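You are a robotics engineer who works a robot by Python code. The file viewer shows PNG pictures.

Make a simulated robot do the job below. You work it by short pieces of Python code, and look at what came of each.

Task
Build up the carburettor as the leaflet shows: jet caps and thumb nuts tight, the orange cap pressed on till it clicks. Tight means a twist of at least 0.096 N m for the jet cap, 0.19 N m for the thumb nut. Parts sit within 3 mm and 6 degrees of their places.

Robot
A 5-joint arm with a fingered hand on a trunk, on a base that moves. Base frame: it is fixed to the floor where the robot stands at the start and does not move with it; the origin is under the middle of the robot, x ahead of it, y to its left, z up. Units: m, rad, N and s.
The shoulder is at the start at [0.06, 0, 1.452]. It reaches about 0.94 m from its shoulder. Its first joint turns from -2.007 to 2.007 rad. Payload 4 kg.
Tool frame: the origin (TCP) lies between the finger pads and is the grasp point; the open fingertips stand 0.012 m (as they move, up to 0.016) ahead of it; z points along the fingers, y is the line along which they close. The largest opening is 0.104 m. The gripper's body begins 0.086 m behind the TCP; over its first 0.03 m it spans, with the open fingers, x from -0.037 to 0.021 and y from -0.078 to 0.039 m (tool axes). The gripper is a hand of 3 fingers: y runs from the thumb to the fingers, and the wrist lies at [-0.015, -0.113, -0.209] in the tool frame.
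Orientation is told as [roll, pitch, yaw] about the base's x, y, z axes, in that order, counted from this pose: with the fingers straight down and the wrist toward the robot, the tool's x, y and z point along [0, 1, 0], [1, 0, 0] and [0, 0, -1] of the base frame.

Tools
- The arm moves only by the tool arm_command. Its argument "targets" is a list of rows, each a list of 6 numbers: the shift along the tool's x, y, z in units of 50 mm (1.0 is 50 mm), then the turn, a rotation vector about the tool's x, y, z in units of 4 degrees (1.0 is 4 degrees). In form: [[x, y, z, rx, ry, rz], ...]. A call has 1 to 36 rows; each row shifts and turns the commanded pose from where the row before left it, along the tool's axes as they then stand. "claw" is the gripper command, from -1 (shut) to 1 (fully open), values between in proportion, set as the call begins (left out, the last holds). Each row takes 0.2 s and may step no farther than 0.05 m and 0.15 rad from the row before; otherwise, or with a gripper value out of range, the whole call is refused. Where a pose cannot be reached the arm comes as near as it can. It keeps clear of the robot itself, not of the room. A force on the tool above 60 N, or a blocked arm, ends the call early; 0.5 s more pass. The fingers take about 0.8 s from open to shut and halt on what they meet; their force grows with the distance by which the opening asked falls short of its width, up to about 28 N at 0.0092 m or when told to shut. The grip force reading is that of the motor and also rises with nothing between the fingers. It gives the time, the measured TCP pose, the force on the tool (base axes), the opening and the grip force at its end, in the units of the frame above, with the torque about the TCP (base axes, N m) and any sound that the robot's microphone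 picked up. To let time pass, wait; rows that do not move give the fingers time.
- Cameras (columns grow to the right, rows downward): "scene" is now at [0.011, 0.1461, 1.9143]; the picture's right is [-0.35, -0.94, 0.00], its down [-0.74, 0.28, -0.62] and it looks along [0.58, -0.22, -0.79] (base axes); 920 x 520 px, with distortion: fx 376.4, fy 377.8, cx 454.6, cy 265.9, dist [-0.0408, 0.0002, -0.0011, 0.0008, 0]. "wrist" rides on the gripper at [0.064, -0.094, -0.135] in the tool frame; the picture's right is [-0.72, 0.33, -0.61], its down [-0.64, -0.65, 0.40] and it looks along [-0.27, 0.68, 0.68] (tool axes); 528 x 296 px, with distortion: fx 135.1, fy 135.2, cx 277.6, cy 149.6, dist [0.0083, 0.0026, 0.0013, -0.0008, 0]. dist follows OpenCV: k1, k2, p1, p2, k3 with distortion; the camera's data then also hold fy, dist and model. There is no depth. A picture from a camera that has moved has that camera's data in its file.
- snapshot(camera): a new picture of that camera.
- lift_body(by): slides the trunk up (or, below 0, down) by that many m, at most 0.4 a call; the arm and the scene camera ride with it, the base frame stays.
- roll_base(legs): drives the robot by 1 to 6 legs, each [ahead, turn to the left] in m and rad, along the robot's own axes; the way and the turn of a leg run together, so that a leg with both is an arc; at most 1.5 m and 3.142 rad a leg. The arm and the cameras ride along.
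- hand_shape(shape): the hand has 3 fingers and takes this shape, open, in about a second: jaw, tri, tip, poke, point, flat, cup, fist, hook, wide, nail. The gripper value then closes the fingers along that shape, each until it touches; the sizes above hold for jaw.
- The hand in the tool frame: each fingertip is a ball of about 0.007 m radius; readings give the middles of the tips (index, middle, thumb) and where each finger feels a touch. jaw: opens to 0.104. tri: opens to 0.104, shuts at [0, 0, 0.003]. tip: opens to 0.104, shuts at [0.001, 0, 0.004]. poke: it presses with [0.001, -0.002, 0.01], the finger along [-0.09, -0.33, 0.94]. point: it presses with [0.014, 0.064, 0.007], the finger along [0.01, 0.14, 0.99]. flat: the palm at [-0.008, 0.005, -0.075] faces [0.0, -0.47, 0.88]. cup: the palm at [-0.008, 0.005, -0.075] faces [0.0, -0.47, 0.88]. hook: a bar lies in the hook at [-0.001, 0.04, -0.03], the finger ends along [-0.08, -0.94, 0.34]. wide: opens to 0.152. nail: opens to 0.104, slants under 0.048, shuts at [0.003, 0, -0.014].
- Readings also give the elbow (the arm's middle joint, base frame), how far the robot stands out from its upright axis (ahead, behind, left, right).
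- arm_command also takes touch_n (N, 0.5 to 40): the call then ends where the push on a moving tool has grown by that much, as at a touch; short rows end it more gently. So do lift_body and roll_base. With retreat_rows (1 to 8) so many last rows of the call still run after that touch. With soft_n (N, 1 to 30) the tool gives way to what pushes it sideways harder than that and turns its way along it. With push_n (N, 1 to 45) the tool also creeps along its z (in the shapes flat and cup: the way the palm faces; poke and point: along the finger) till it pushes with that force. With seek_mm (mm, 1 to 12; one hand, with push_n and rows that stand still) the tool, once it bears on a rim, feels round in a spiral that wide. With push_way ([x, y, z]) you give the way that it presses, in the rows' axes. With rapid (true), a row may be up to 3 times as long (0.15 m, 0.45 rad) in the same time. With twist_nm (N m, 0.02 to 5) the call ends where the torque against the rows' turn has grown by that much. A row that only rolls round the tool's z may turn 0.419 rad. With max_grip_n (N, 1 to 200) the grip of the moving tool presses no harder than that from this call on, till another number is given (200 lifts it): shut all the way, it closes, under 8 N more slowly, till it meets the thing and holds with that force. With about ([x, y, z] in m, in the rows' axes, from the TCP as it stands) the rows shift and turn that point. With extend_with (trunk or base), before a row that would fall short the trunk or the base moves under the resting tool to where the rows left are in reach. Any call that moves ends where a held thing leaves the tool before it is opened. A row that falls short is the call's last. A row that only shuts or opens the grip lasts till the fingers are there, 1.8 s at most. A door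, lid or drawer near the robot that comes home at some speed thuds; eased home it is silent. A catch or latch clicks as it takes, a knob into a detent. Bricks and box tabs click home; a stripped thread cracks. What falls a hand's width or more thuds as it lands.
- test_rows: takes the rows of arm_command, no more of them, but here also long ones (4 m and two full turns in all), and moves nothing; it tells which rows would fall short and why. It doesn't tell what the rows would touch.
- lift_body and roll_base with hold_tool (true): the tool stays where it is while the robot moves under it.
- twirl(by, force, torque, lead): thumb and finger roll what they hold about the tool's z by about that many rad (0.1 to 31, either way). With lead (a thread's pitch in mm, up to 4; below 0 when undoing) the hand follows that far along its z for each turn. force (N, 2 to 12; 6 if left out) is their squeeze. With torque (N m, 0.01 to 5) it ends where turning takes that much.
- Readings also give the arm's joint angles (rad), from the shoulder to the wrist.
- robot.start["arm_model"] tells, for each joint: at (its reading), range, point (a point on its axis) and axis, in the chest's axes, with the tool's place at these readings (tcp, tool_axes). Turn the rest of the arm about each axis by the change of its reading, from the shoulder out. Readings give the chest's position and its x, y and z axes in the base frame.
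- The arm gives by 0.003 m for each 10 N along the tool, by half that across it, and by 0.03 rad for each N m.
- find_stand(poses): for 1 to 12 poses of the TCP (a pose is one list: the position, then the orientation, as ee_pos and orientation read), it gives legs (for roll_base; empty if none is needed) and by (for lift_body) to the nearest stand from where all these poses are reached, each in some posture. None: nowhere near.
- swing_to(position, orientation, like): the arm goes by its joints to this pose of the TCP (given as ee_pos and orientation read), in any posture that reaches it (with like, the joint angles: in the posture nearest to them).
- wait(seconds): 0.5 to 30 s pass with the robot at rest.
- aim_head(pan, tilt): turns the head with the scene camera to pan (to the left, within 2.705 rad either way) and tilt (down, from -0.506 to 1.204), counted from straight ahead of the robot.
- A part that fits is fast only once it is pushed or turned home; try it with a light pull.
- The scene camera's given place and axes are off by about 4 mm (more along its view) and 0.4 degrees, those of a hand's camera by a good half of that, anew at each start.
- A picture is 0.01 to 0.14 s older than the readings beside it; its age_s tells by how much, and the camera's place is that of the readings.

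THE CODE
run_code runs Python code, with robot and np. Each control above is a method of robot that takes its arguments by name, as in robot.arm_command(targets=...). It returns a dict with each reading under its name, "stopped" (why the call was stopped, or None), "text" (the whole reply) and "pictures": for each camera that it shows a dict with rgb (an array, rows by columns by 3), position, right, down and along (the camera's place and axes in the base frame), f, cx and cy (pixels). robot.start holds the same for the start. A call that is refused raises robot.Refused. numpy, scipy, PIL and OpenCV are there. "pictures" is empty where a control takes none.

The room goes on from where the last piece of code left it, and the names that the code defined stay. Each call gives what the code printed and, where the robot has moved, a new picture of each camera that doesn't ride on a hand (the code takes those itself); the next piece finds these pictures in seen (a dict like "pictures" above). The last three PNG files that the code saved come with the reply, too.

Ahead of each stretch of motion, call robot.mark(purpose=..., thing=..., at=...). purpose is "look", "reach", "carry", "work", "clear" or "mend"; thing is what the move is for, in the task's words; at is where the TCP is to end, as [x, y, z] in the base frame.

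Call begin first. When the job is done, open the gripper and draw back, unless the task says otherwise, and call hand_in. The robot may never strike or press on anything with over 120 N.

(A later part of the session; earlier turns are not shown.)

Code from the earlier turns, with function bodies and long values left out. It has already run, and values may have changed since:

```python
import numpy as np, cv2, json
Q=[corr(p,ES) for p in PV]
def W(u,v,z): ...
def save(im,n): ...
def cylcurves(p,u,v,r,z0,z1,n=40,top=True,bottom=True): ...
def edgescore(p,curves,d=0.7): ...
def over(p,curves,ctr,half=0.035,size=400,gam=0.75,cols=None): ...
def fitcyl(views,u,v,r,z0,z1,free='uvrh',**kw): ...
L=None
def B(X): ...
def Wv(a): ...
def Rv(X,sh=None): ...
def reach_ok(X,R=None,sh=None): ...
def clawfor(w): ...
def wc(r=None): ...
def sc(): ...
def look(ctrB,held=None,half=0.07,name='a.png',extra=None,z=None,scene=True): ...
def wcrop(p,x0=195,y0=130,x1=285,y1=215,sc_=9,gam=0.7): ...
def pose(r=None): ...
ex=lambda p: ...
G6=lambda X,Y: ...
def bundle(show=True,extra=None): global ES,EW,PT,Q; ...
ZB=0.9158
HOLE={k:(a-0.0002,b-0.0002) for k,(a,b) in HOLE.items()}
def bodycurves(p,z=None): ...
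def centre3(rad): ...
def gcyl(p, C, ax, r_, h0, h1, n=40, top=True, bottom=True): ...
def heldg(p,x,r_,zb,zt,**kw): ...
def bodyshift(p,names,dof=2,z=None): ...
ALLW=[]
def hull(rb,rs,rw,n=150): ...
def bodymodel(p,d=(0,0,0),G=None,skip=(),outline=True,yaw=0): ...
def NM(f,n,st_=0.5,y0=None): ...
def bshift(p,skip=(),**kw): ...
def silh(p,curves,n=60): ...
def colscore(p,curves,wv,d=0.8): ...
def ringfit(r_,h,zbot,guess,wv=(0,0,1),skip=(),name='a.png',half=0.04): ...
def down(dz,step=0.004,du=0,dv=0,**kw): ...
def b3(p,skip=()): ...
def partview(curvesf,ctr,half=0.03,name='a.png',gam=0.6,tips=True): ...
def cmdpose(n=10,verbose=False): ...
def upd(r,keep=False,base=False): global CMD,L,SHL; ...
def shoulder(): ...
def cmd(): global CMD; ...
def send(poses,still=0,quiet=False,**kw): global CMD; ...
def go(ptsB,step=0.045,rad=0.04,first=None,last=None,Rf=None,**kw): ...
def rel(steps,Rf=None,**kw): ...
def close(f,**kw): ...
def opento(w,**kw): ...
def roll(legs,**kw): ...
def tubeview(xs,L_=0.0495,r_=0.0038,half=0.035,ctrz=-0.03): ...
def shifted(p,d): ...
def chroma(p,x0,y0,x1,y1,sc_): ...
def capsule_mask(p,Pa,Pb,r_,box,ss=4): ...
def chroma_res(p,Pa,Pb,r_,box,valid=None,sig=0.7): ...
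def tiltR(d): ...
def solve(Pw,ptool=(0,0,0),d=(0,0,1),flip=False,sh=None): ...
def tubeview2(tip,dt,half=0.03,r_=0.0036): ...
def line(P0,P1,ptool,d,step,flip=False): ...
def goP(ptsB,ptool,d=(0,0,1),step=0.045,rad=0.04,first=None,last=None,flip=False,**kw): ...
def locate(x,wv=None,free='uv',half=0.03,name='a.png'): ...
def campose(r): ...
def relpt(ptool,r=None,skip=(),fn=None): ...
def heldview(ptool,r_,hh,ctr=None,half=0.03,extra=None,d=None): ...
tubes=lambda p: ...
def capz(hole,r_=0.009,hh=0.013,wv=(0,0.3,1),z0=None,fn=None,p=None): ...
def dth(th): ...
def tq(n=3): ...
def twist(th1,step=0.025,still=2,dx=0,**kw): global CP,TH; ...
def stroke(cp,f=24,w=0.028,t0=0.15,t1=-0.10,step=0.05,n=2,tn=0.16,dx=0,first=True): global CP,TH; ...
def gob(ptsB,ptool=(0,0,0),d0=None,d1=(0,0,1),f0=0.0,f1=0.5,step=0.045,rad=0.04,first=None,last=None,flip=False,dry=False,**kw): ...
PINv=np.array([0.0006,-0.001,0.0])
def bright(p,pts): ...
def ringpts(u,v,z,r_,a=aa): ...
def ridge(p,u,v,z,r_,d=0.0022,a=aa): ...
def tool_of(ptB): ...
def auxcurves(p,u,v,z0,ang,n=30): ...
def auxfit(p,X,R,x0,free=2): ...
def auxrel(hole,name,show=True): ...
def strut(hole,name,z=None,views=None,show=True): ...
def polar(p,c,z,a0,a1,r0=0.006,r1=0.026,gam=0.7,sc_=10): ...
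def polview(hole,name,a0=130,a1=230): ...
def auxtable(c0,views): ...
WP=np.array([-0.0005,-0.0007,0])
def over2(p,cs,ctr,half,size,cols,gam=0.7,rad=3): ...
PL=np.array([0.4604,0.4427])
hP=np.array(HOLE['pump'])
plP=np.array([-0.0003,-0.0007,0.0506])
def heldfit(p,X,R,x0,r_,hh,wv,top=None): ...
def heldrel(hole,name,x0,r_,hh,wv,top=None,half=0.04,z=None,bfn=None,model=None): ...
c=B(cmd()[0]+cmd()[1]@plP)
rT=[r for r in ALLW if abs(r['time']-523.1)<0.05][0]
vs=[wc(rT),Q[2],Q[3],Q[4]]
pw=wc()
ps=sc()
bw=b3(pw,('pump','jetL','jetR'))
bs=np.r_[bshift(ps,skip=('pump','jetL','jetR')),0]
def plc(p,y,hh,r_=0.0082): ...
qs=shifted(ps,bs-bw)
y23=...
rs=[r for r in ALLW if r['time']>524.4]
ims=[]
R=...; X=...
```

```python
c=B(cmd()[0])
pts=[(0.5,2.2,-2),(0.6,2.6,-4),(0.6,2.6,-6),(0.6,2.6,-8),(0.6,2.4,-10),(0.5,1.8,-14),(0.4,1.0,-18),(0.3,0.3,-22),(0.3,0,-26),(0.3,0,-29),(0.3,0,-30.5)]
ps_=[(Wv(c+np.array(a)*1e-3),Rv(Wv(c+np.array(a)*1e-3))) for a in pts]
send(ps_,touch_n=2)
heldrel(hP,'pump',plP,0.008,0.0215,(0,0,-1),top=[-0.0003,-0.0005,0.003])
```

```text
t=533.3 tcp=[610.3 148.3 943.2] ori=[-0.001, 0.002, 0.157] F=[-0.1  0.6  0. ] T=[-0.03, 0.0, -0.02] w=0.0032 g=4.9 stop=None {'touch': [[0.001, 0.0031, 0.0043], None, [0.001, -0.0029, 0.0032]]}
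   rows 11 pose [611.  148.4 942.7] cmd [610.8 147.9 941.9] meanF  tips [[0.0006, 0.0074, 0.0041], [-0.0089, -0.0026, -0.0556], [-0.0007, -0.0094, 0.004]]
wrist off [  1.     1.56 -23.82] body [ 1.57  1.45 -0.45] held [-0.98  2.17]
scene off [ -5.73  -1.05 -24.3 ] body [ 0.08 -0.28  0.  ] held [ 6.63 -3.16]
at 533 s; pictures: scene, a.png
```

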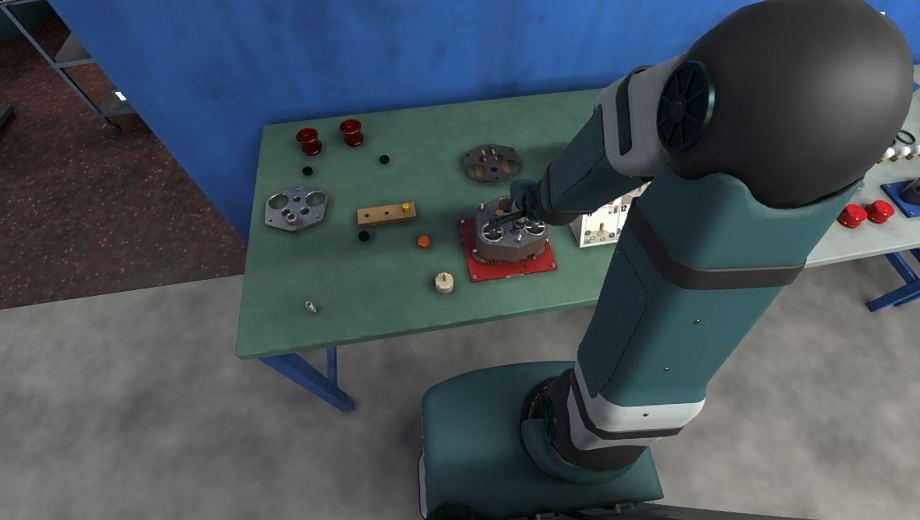

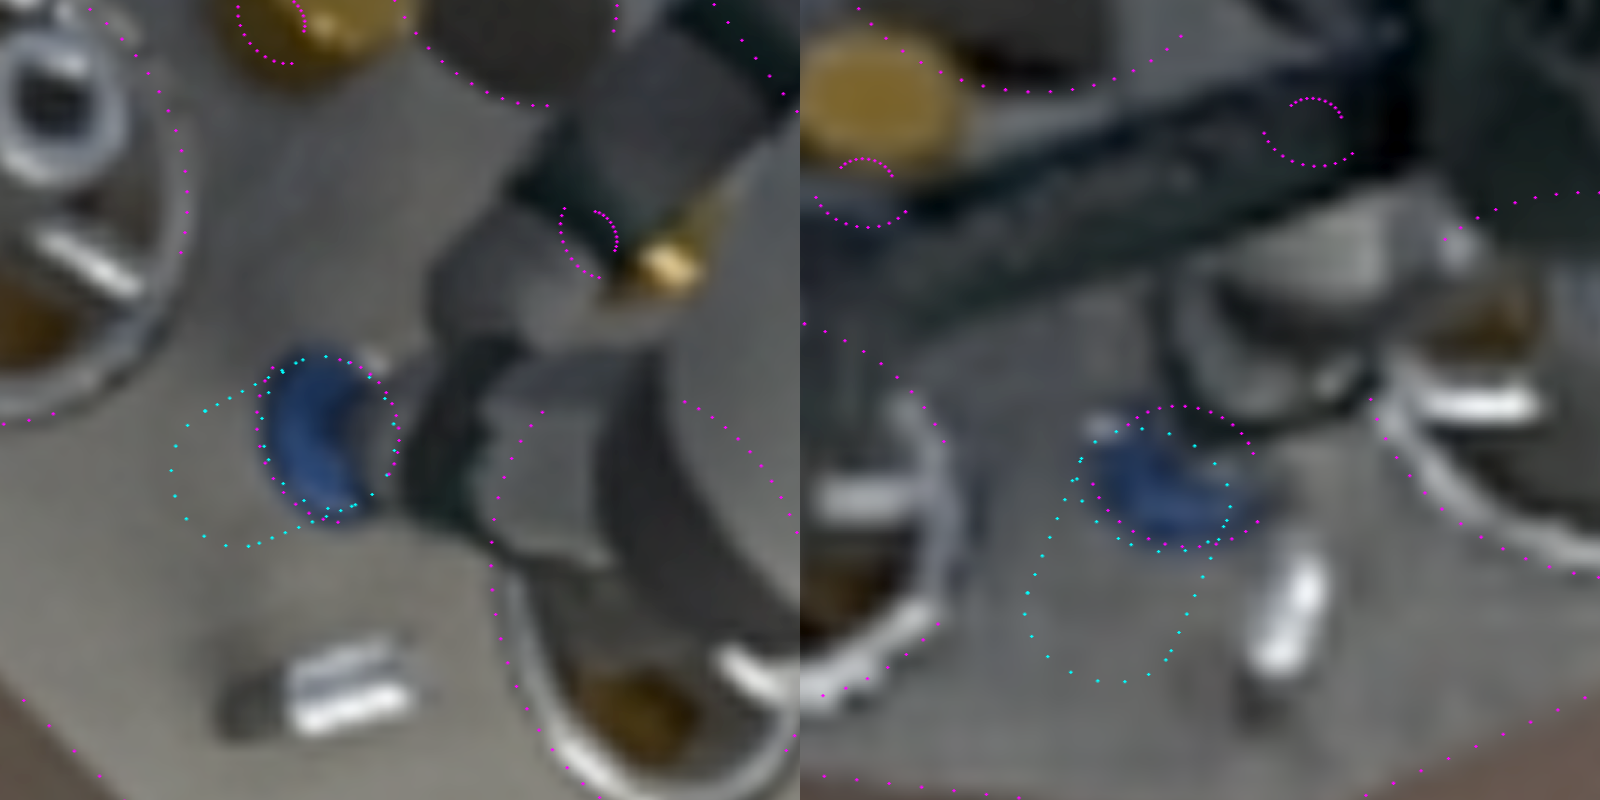

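```python
rel([np.array([0,0,-0.003]),np.array([0,0,-0.003]),np.array([0,0,-0.002])],touch_n=1.8)
robot.mark(purpose='clear',thing='plunger',at=W(*hP,0.965).tolist())
opento(0.012)
c=B(cmd()[0]);go([[c[0],c[1],0.968]],first=0.008,step=0.025)
look([*hP,ZB+0.005],half=0.04)
```

```text
t=534.2 tcp=[611.  148.7 934.9] ori=[-0.001, 0.002, 0.157] F=[-0.4 -1.2  0.1] T=[0.0, 0.0, 0.02] w=0.0032 g=4.9 stop=None {'touch': [[0.0012, 0.0031, 0.0043], None, [0.0007, -0.0033, 0.0025]]}
   rows 3 pose [610.6 147.9 934.6] cmd [610.8 147.9 933.9] meanF  tips [[0.0006, 0.0074, 0.0041], [-0.0089, -0.0026, -0.0556], [-0.0007, -0.0094, 0.004]]
t=535.5 tcp=[611.  148.7 935.1] ori=[-0.001, 0.002, 0.157] F=[-0.2  0.5  0.4] T=[0.03, 0.03, 0.01] w=0.0113 g=0.0 stop=None 
   rows 1 pose [610.6 147.9 934.8] cmd [610.8 147.9 933.9] meanF [0.1 0.3 0.2] tips [[0.0002, 0.0127, 0.0045], [-0.009, -0.0027, -0.0507], [0.0003, -0.0129, 0.0028]]
t=536.6 tcp=[611.4 148.4 969.3] ori=[0.001, 0.002, 0.157] F=[-0.3 -0.3  0.4] T=[0.01, -0.02, 0.0] w=0.0121 g=0.0 stop=None 
   rows 3 pose [610.9 148.5 968.9] cmd [610.8 147.9 968. ] meanF  tips [[0.0006, 0.0127, 0.0044], [-0.0085, -0.0032, -0.0474], [0.0003, -0.0146, 0.003]]
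at 537 s; pictures: scene, a.png
```

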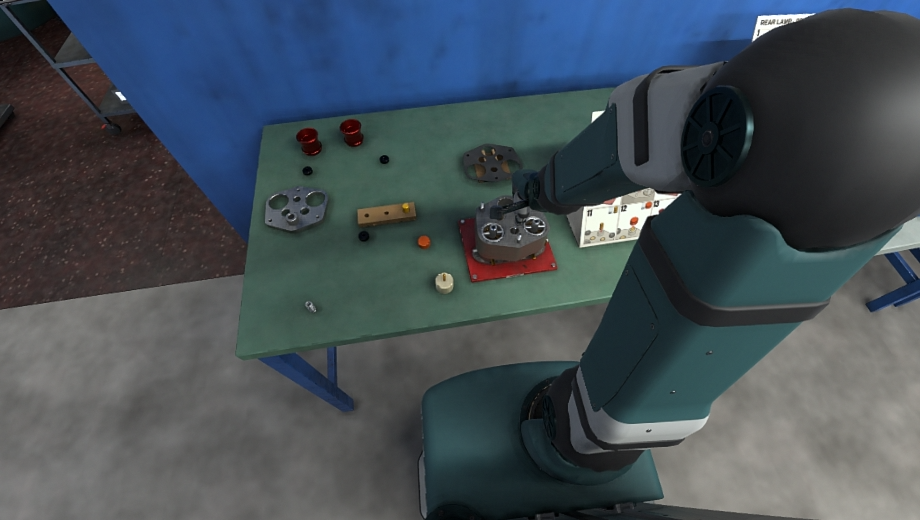

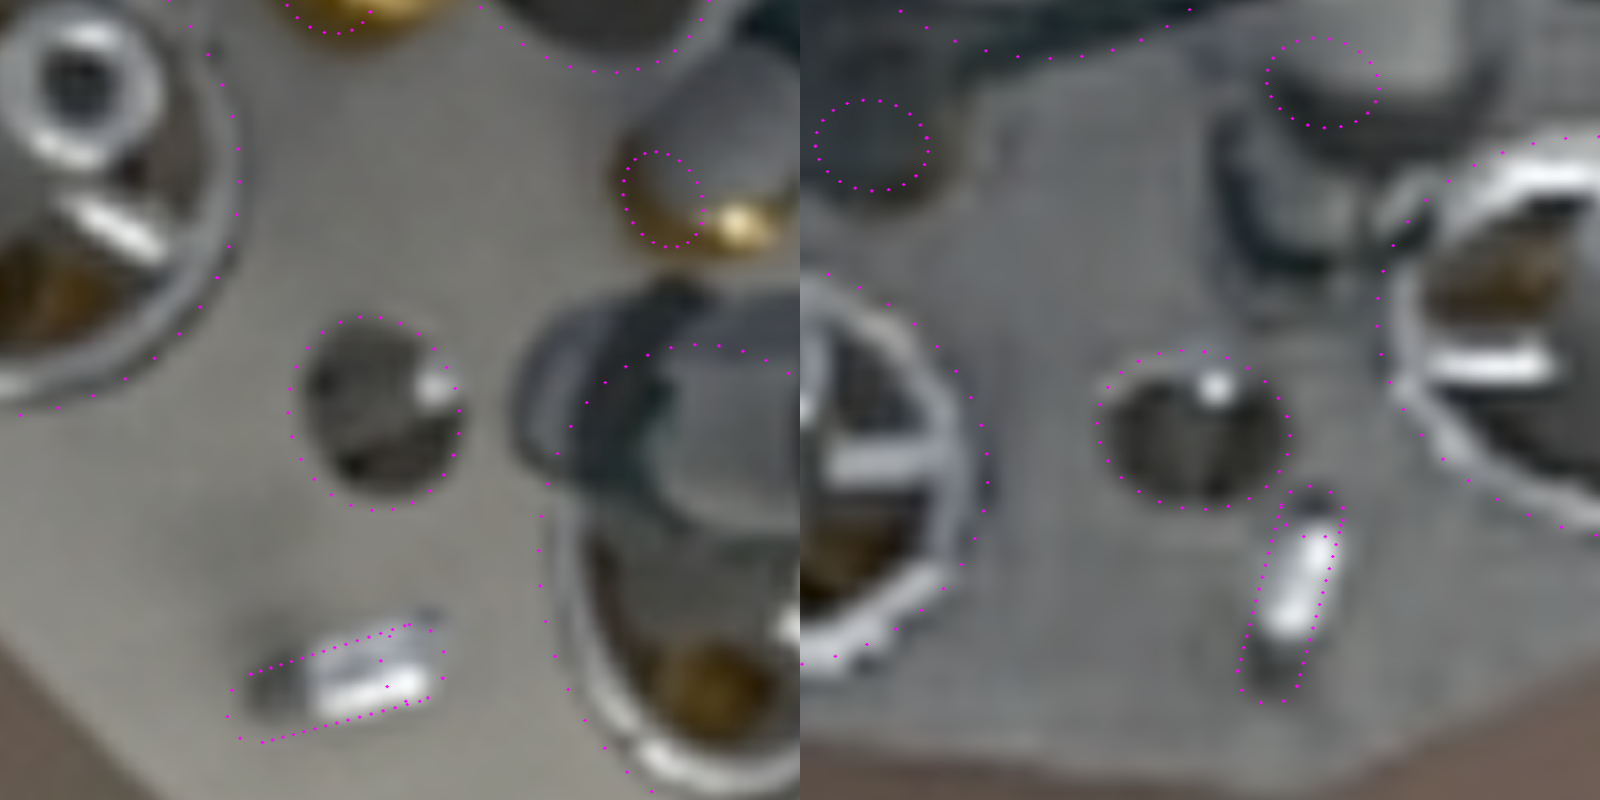

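```python
FL=np.array([0.4505,0.0889]);ps=sc()
for q in (ps,Q[2],Q[3]):
    y=NM(lambda y:-colscore(q,cylcurves(q,FL[0]+y[0]*1e-3,FL[1]+y[1]*1e-3,0.019+y[2]*1e-3,0.822,0.8474+y[3]*1e-3),(1,0.5,0),0.7),4,0.8);print(y)
for dz in (0.06,0.08,0.1,0.12,0.14):
    sh=shoulder()+[0,0,dz];print(dz,[reach_ok(W(*FL,z),sh=sh) for z in (0.873,0.895,0.93,0.99)],[reach_ok(W(*hP,z),sh=sh) for z in (0.93,0.97,1.0)],reach_ok(W(0.6107,0.1165,0.95),sh=sh))
```

```text
[-0.1695 -0.0865  0.1072  0.8032]
[ 0.4386 -0.2223  0.1433  0.8381]
[ 0.2747 -0.8715 -0.1277  2.047 ]
0.06 ['dist 0.268', 'dist 0.260', 'dist 0.252', 'dist 0.248'] [None, None, None] dist 0.256
0.08 [None, 'dist 0.267', 'dist 0.256', 'dist 0.248'] [None, None, None] dist 0.259
0.1 [None, None, 'dist 0.262', 'dist 0.249'] [None, None, None] dist 0.263
0.12 [None, None, 'dist 0.269', 'dist 0.252'] [None, None, None] dist 0.268
0.14 [None, None, None, 'dist 0.256'] [None, None, None] None
at 537 s; pictures: none, as the robot has not moved
```

```python
FL=np.array([0.4506,0.0887])
robot.mark(purpose='reach',thing='float',at=W(*FL,0.873).tolist())
roll([[-0.045,0]])
goP([[0.50,0.092,0.965],[*FL,0.93],[*FL,0.895]],PINv,rad=0.03,step=0.04,claw=clawfor(0.024))
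o=locate((*FL,0.019,0.822,0.848),wv=(1,0.5,0),half=0.05)
partview(lambda q:cylcurves(q,*FL,0.019,0.822,0.848,n=24)+cylcurves(q,*FL,0.003,0.848,0.873,n=12),[*FL,0.86],0.04)
```

```text
t=537.8 tcp=[607.  101.2 969. ] ori=[0.001, 0.001, 0.157] F=[ 0.3 -0.3  0.9] T=[-0.03, -0.01, 0.02] w=0.0121 g=0.1 stop=None 
   shoulder [ 571.6 -295.3 1125.7] heading -0.075
t=539.6 tcp=[451.8  89.4 895. ] ori=[0.003, 0.006, 0.545] F=[-0.9 -0.5  0. ] T=[-0.03, -0.01, 0.01] w=0.0233 g=0.1 stop=None 
   rows 7 pose [451.5  89.5 894.8] cmd [450.9  89.8 895. ] meanF  tips [[-0.0001, 0.0191, 0.0032], [-0.0085, -0.0032, -0.0474], [0.0, -0.0202, 0.003]]
fit [450.7  90.   19.  822.  848. ] in tool [ 0.1  0.9 59.6] by commanded pose [450.6  90.7 835.4]
at 540 s; pictures: scene, a.png
```

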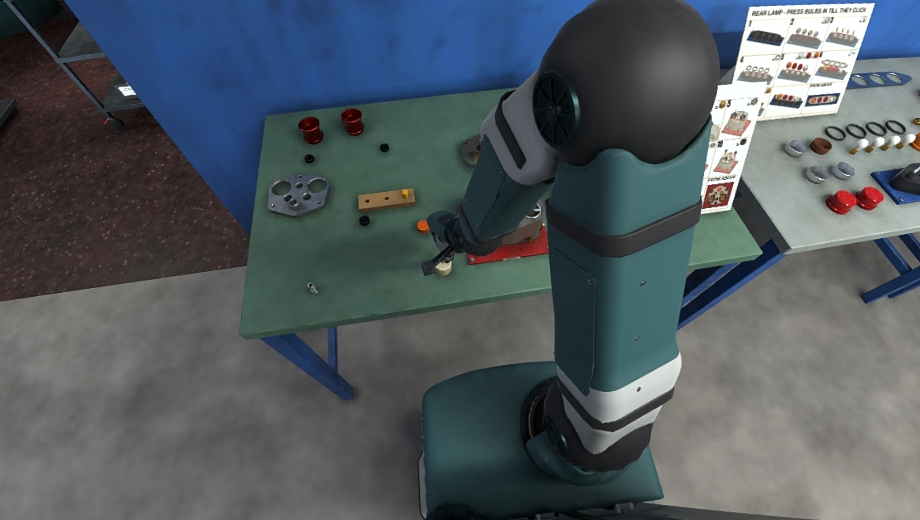

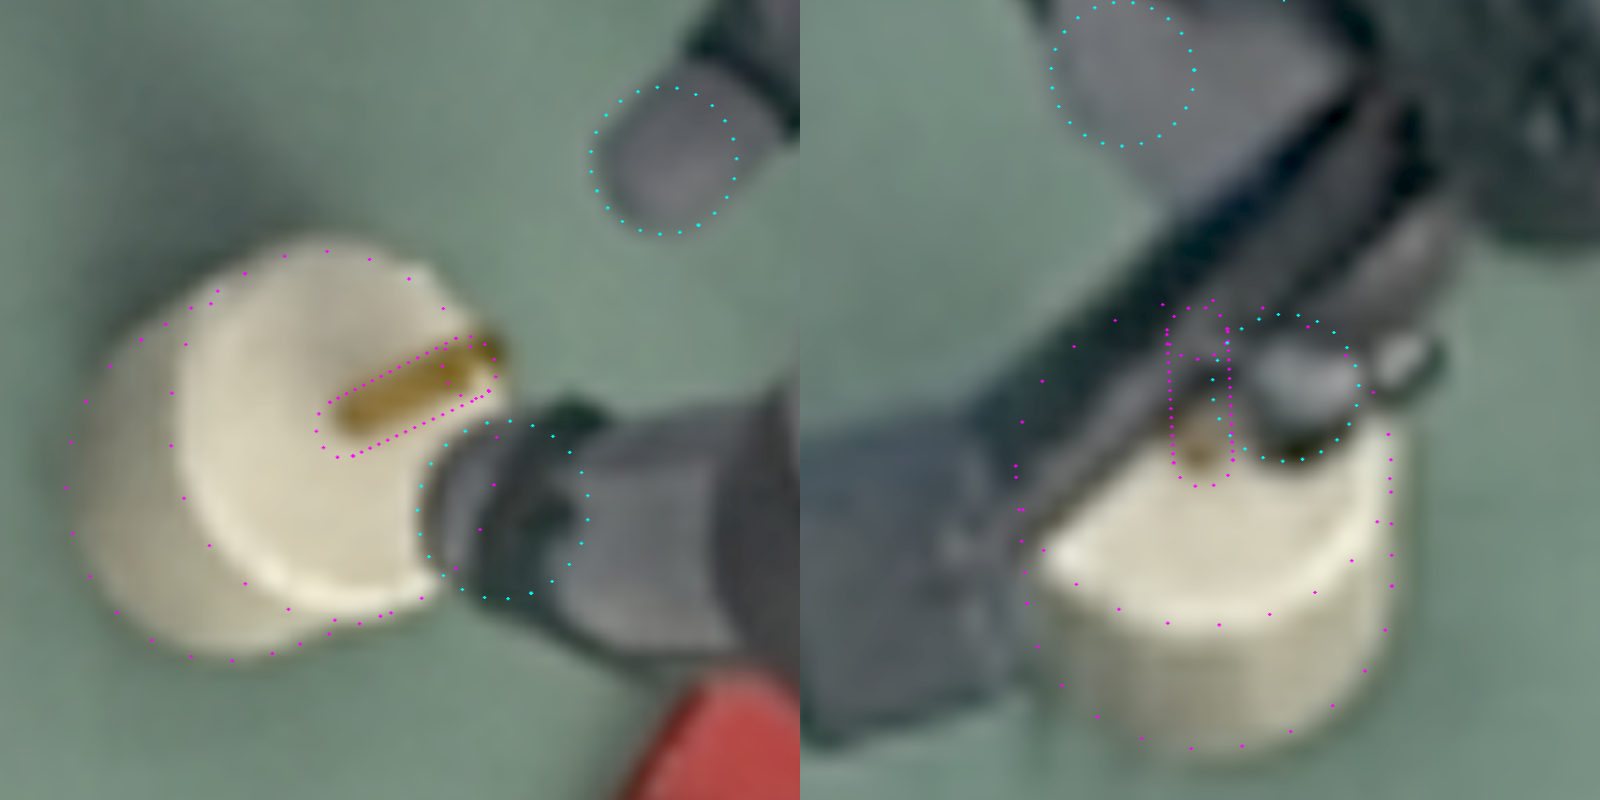

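```python
c=B(cmd()[0]);go([[c[0]-0.0002,c[1]+0.0005,0.8715]],step=0.012,touch_n=3)
o=locate((*FL,0.019,0.822,0.848),wv=(1,0.5,0),half=0.05)
t,_=tool_of([*fitcyl([wc()],*FL,0.019,0.822,0.848,free='uv')[:2],0.835]);print(t*1000)
if abs(t[0]+0.0005)<0.0015:
    close(6)
    flP=np.array([-0.0003,-0.0007,B(pose()[0])[2]-0.822])
    hB=np.array(HOLE['bowl'])
    robot.mark(purpose='carry',thing='float',at=W(*hB,0.93).tolist())
    c=B(cmd()[0]+cmd()[1]@flP)
    goP([[c[0],c[1],0.955],[0.60,0.205,0.96],[hB[0],hB[1],0.95],[hB[0],hB[1]+0.0005,ZB+0.006]],flP,first=0.008,last=0.006,rad=0.02,step=0.035,still=1)
    heldrel(hB,'bowl',flP,0.019,0.026,(1,0.5,0),top=[-0.0003,-0.0005,0.003])
```

```text
t=540.9 tcp=[451.9  91.2 871. ] ori=[0.003, 0.005, 0.546] F=[ 0.3  0.7 -0.5] T=[0.02, -0.02, 0.0] w=0.0233 g=0.2 stop=None 
   rows 4 pose [451.7  91.1 871.6] cmd [450.7  90.3 871.5] meanF  tips [[-0.0001, 0.0191, 0.0032], [-0.0085, -0.0032, -0.0474], [0.0, -0.0202, 0.003]]
fit [451.5  90.8  19.  822.  848. ] in tool [-0.1  0.  37.2] by commanded pose [450.8  90.4 834.3]
[ 0.3459 -0.1949 37.2025]
t=542.6 tcp=[451.9  91.  871. ] ori=[0.001, 0.003, 0.546] F=[ 0.3 -0.8  0.3] T=[-0.05, 0.0, 0.0] w=0.0029 g=5.7 stop=None {'touch': [[0.0012, 0.0019, 0.0039], None, [0.0007, -0.0032, 0.0023]]}
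   rows 1 pose [451.8  90.8 871.6] cmd [450.7  90.3 871.5] meanF [0.4 0.  0.2] tips [[0.0022, 0.0067, 0.0046], [-0.0087, -0.0032, -0.0517], [-0.0002, -0.0092, 0.0023]]
t=545.9 tcp=[611.2 217.5 971.4] ori=[0.001, 0.001, 0.176] F=[ 0.7 -0.   0.5] T=[-0.01, 0.01, -0.01] w=0.0016 g=3.4 stop=None {'touch': [[0.0033, 0.0027, 0.0044], None, [0.0018, -0.0031, 0.0018]]}
   rows 14 pose [611.1 217.6 971.2] cmd [610.6 216.7 971.4] meanF  tips [[0.0013, 0.0081, 0.004], [-0.008, -0.0028, -0.0545], [0.0008, -0.0083, 0.0028]]
wrist off [-3.26 -1.86  6.32] body [ 1.23  0.9  -0.77] held [ 2.18 -2.69]
scene off [-3.83 -2.84  5.55] body [ 0.11 -0.    0.  ] held [ 3.67 -4.75]
at 546 s; pictures: scene, a.png
```

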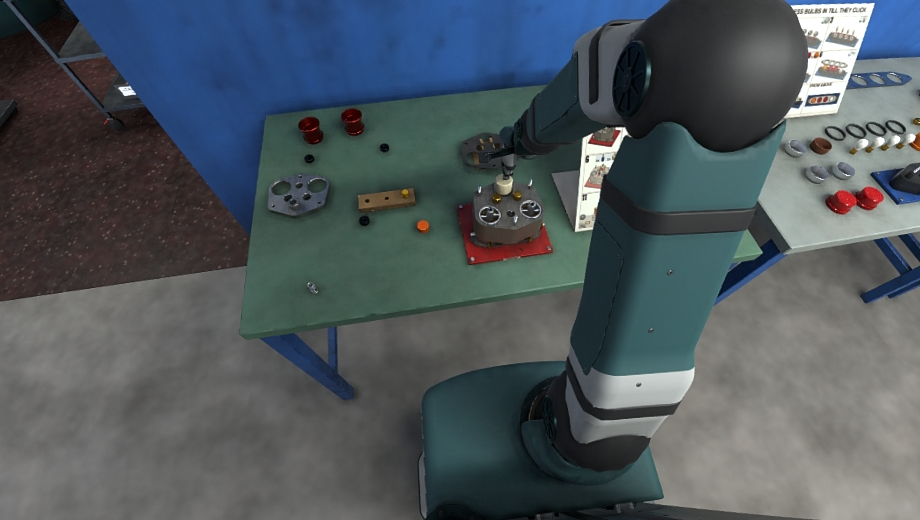

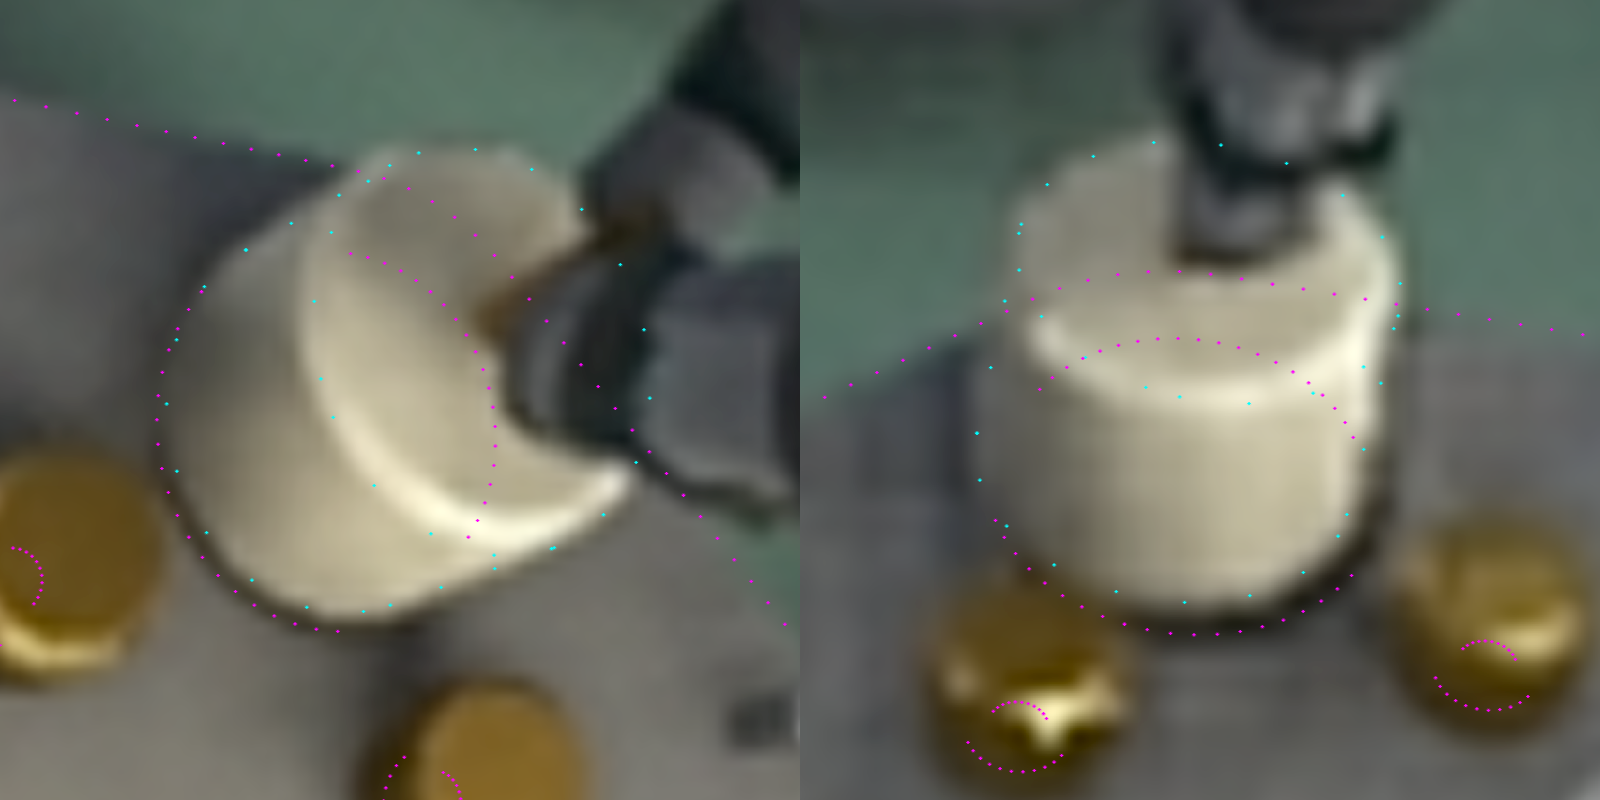

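```python
c=B(cmd()[0])
pts=[(3.2,2.0,-1.5),(3.4,2.2,-4),(3.4,2.2,-7),(3.4,2.1,-10),(3.2,1.8,-14),(2.9,1.2,-19),(2.6,0.6,-24),(2.4,0.1,-29),(2.3,0,-34),(2.3,0,-38)]
ps_=[(Wv(c+np.array(a)*1e-3),Rv(Wv(c+np.array(a)*1e-3))) for a in pts]
send(ps_,touch_n=2)
look([*hB,ZB+0.005],half=0.04)
```

```text
t=548.4 tcp=[613.2 217.8 934.1] ori=[0.003, 0.0, 0.17] F=[-0.8 -0.1 -0.8] T=[-0.02, -0.03, 0.0] w=0.0016 g=2.9 stop=None {'touch': [[0.0027, 0.0017, 0.0041], None, [0.0032, -0.003, 0.0033]]}
   rows 10 pose [613.7 217.8 933.7] cmd [612.9 216.7 933.4] meanF  tips [[0.0023, 0.0069, 0.0039], [-0.008, -0.0028, -0.0545], [0.0008, -0.0083, 0.0028]]
at 548 s; pictures: scene, a.png
```

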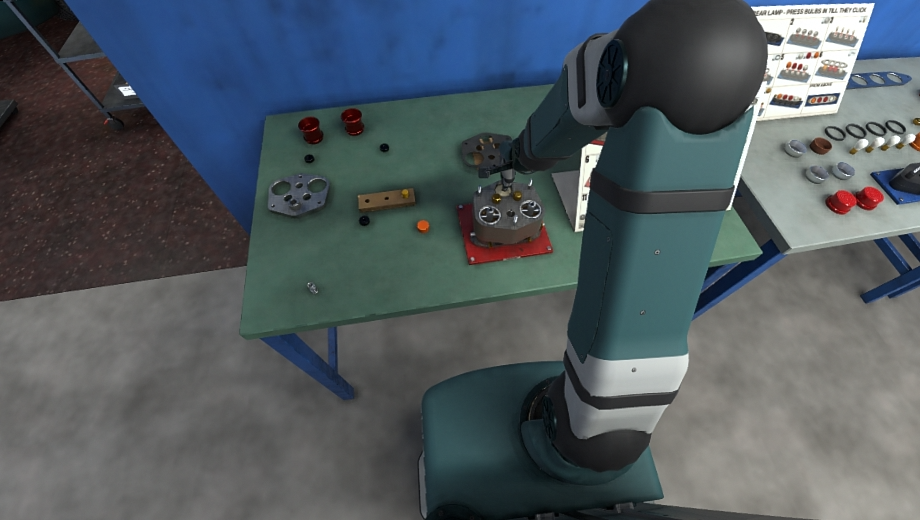

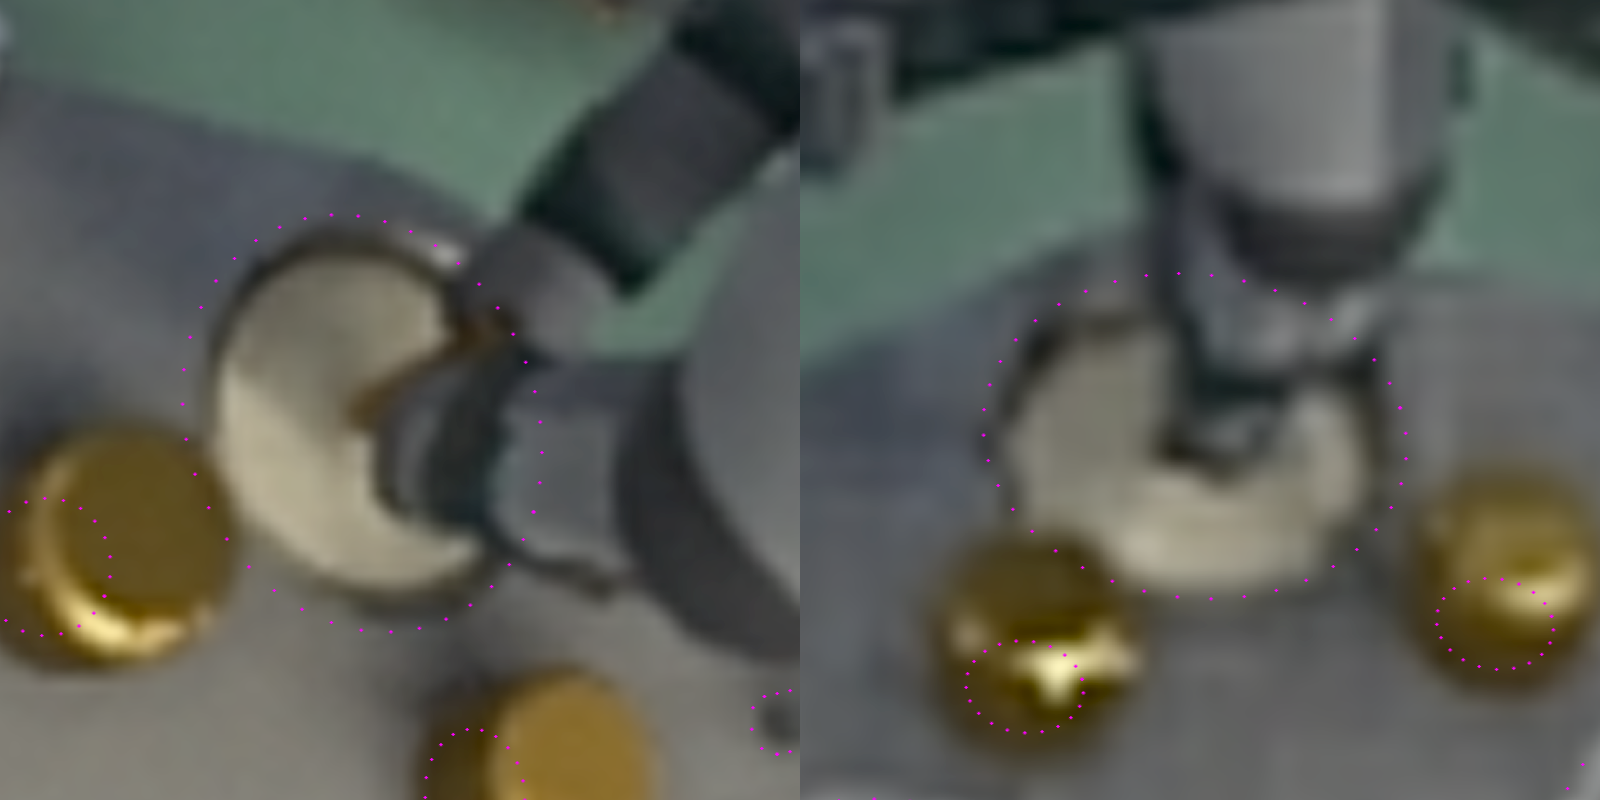

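```python
rel([np.array([0,0,-0.004])]*3,touch_n=1.8)
robot.mark(purpose='clear',thing='float',at=W(*hB,0.965).tolist())
opento(0.012)
c=B(cmd()[0]);go([[c[0],c[1],0.968]],first=0.008,step=0.03)
look([*hB,ZB+0.005],half=0.04)
```

```text
t=549.8 tcp=[612.3 216.9 923.6] ori=[0.003, 0.0, 0.17] F=[-0.1 -0.5  0.1] T=[0.01, 0.01, 0.02] w=0.0001 g=3.4 stop=stopped in row 3: the force on the tool changed by as much as was asked; the commanded pose now lies on the row's line, as far along as the tool got {'touch': [[0.0027, 0.0019, 0.0034], None, [0.0028, -0.0041, 0.0038]]}
   rows 3 pose [612.9 216.9 923.6] cmd None meanF  tips [[0.0023, 0.0069, 0.0039], [-0.008, -0.0028, -0.0545], [0.0008, -0.0083, 0.0028]]
t=550.8 tcp=[612.2 216.9 923.4] ori=[0.003, 0.0, 0.17] F=[-0.6 -0.5 -0.1] T=[-0.02, 0.02, -0.04] w=0.0111 g=0.1 stop=None {'touch': [[0.0039, 0.0179, 0.008], None, None]}
   rows 1 pose [612.8 216.9 923.4] cmd [613.  216.7 923.3] meanF [ 0.1 -0.   0.3] tips [[0.0007, 0.0125, 0.0036], [-0.0085, -0.0039, -0.05], [0.0001, -0.0147, 0.0028]]
t=551.8 tcp=[613.5 216.8 968.8] ori=[0.003, 0.0, 0.17] F=[-0.5  0.3  0.6] T=[0.03, -0.02, 0.01] w=0.0112 g=0.0 stop=None 
   rows 3 pose [613.5 217.4 968.2] cmd [613.  216.7 968. ] meanF  tips [[0.0007, 0.0125, 0.0036], [-0.0089, -0.0043, -0.0486], [0.0001, -0.0147, 0.0028]]
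at 552 s; pictures: scene, a.png
```

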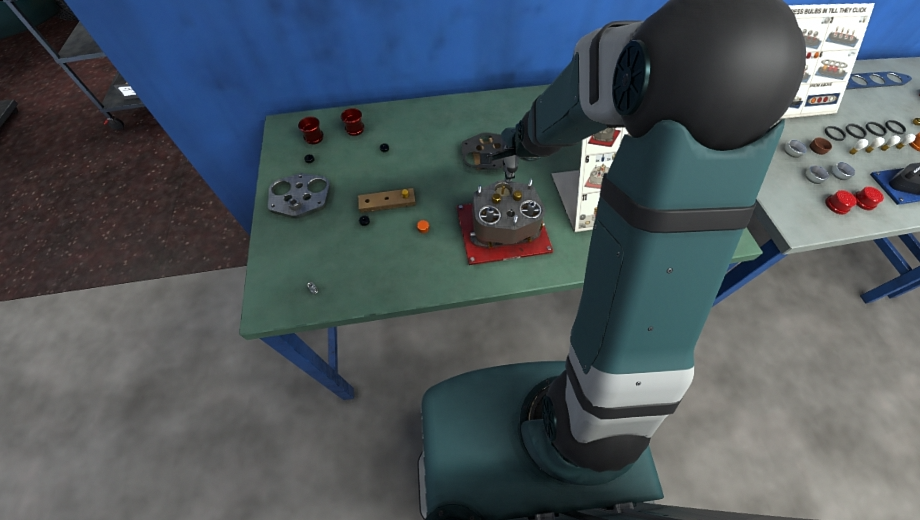

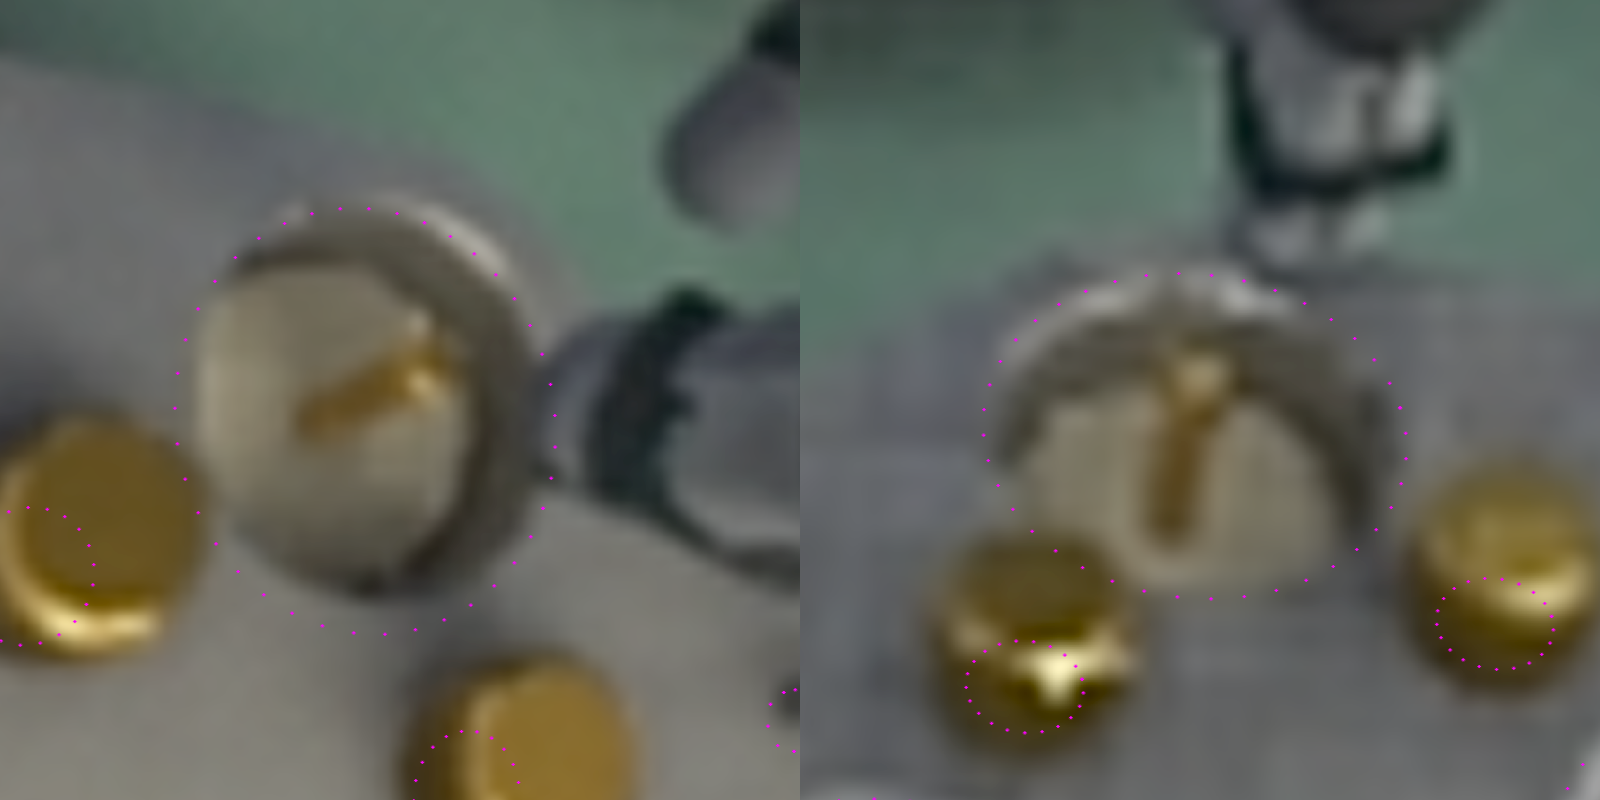

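```python
ps=sc();SP=np.array([0.1609,0.0798])
vs=[ps,Q[3],Q[4],Q[0]]
y=NM(lambda t:-sum(ridge(q,SP[0]+t[0]*1e-3,SP[1]+t[1]*1e-3,0.849+t[2]*1e-3,0.0055+t[3]*1e-3) for q in vs),4,1.0);print(y)
for q in vs: print(fitcyl([q],*SP,0.0068,0.822,0.849,free='uv'))
SP=SP+y[:2]*0.5e-3
robot.mark(purpose='reach',thing='spring',at=W(*SP,0.848).tolist())
goP([[0.50,0.185,0.968],[0.19,0.088,0.90],[*SP,0.868]],PINv,rad=0.03,claw=clawfor(0.028),first=0.02)
pw=wc();y2=NM(lambda t:-ridge(pw,SP[0]+t[0]*1e-3,SP[1]+t[1]*1e-3,0.849,0.0055),2,1.0);print(y2,tool_of([*(SP+y2*1e-3),0.849]))
o=locate((*SP,0.0068,0.822,0.849),half=0.035)
```

```text
[ 0.8438 -0.7406  1.1442  0.429 ]
[0.16   0.0812 0.0068 0.822  0.849 ]
[0.1598 0.0805 0.0068 0.822  0.849 ]
[0.1595 0.0806 0.0068 0.822  0.849 ]
[0.1608 0.0811 0.0068 0.822  0.849 ]
t=555.0 tcp=[162.1  82.4 867.1] ori=[-0.004, 0.001, 1.089] F=[-0.3  0.3  0.6] T=[0.0, -0.03, -0.03] w=0.027 g=0.1 stop=None 
   rows 13 pose [162.1  81.6 868.2] cmd [161.   80.6 868. ] meanF  tips [[0.0007, 0.0213, 0.0039], [-0.0089, -0.0038, -0.0474], [0.0001, -0.0219, 0.0027]]
[0.5664 1.755 ] (array([-0.    ,  0.0006,  0.0204]), array([0.1606, 0.081 , 0.8476]))
fit [161.7  79.3   6.8 822.  849. ] in tool [ 1.5 -0.6 33.9] by commanded pose [160.4  79.1 834.1]
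at 555 s; pictures: scene, a.png
```

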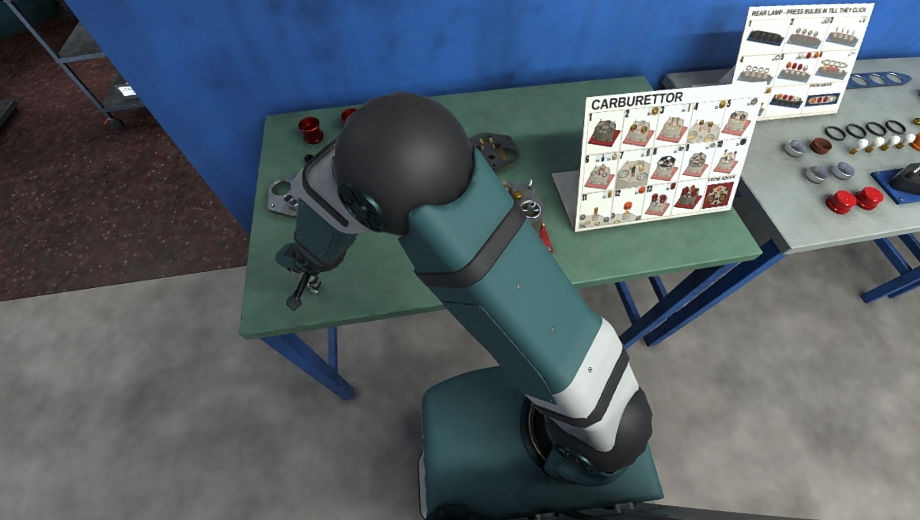

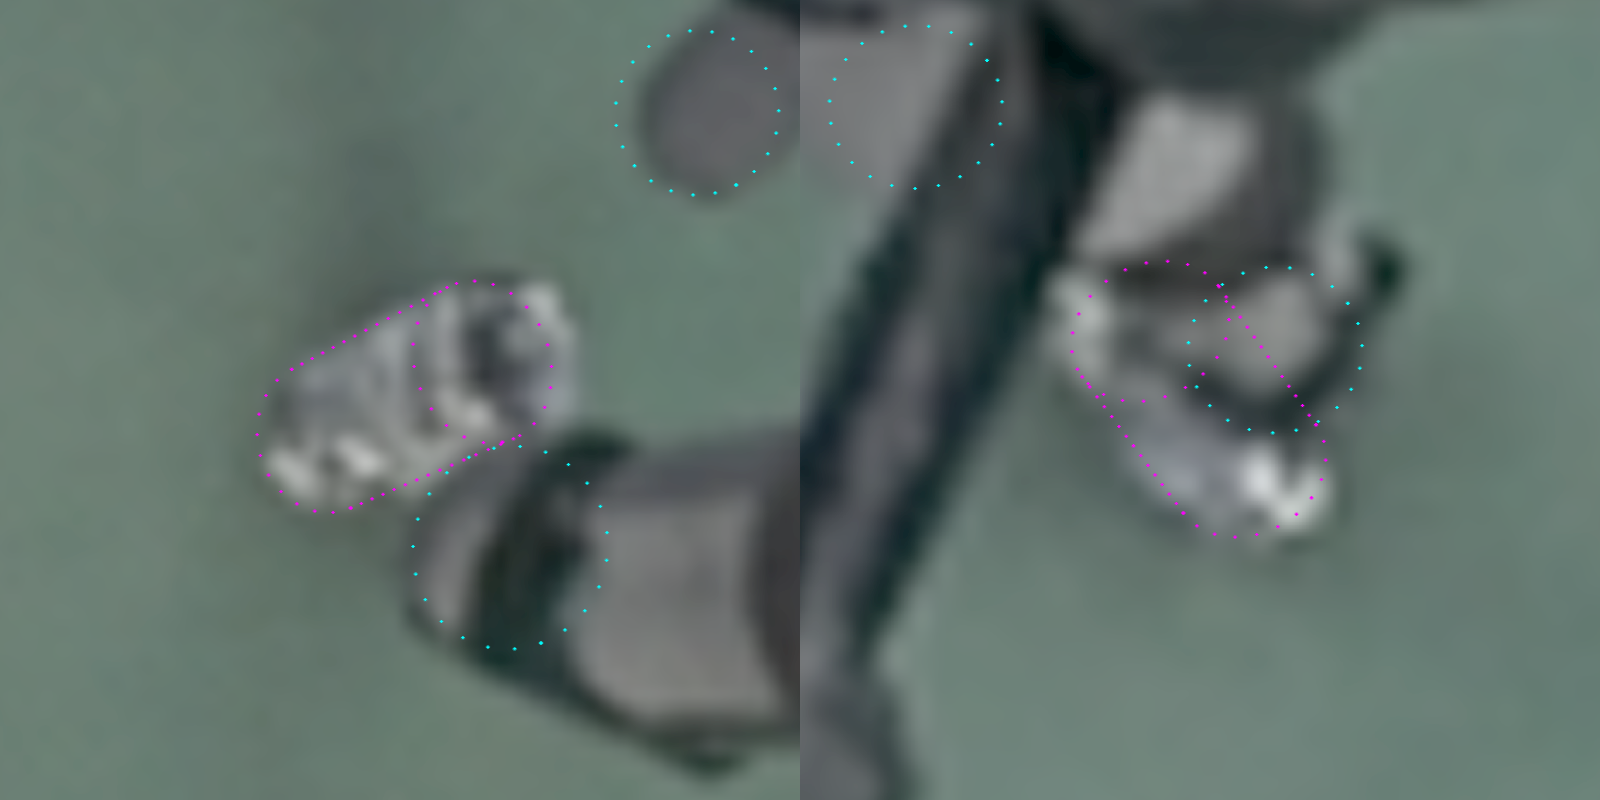

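```python
y=fitcyl([wc()],*SP,0.0068,0.822,0.852,free='uv');t,onb=tool_of([y[0],y[1],0.837]);print(y,t*1000,onb*1000)
goP([[onb[0]+0.0003,onb[1]+0.0003,0.8495]],WP,step=0.012,touch_n=3)
y=fitcyl([wc()],*SP,0.0068,0.822,0.852,free='uv');t,onb=tool_of([y[0],y[1],0.837]);print(y,t*1000,onb*1000)
partview(lambda q:cylcurves(q,*y,n=24),[*SP,0.84],0.03)
```

```text
[0.1616 0.0809 0.0068 0.822  0.852 ] [ 0.3755  0.5709 32.3771] [160.3472  80.6819 835.6229]
t=556.3 tcp=[160.3  80.5 850. ] ori=[-0.002, 0.001, 1.089] F=[ 0.1 -0.3  0.3] T=[0.0, -0.01, -0.02] w=0.027 g=0.0 stop=None 
   rows 3 pose [160.5  80.5 850. ] cmd [159.8  81.1 849.5] meanF  tips [[0.0007, 0.0213, 0.0039], [-0.0089, -0.0038, -0.0474], [0.0001, -0.0219, 0.0027]]
[0.1612 0.0795 0.0068 0.822  0.852 ] [ 0.4348 -1.159  12.9047] [160.3294  79.9902 836.5953]
at 556 s; pictures: scene, a.png
```

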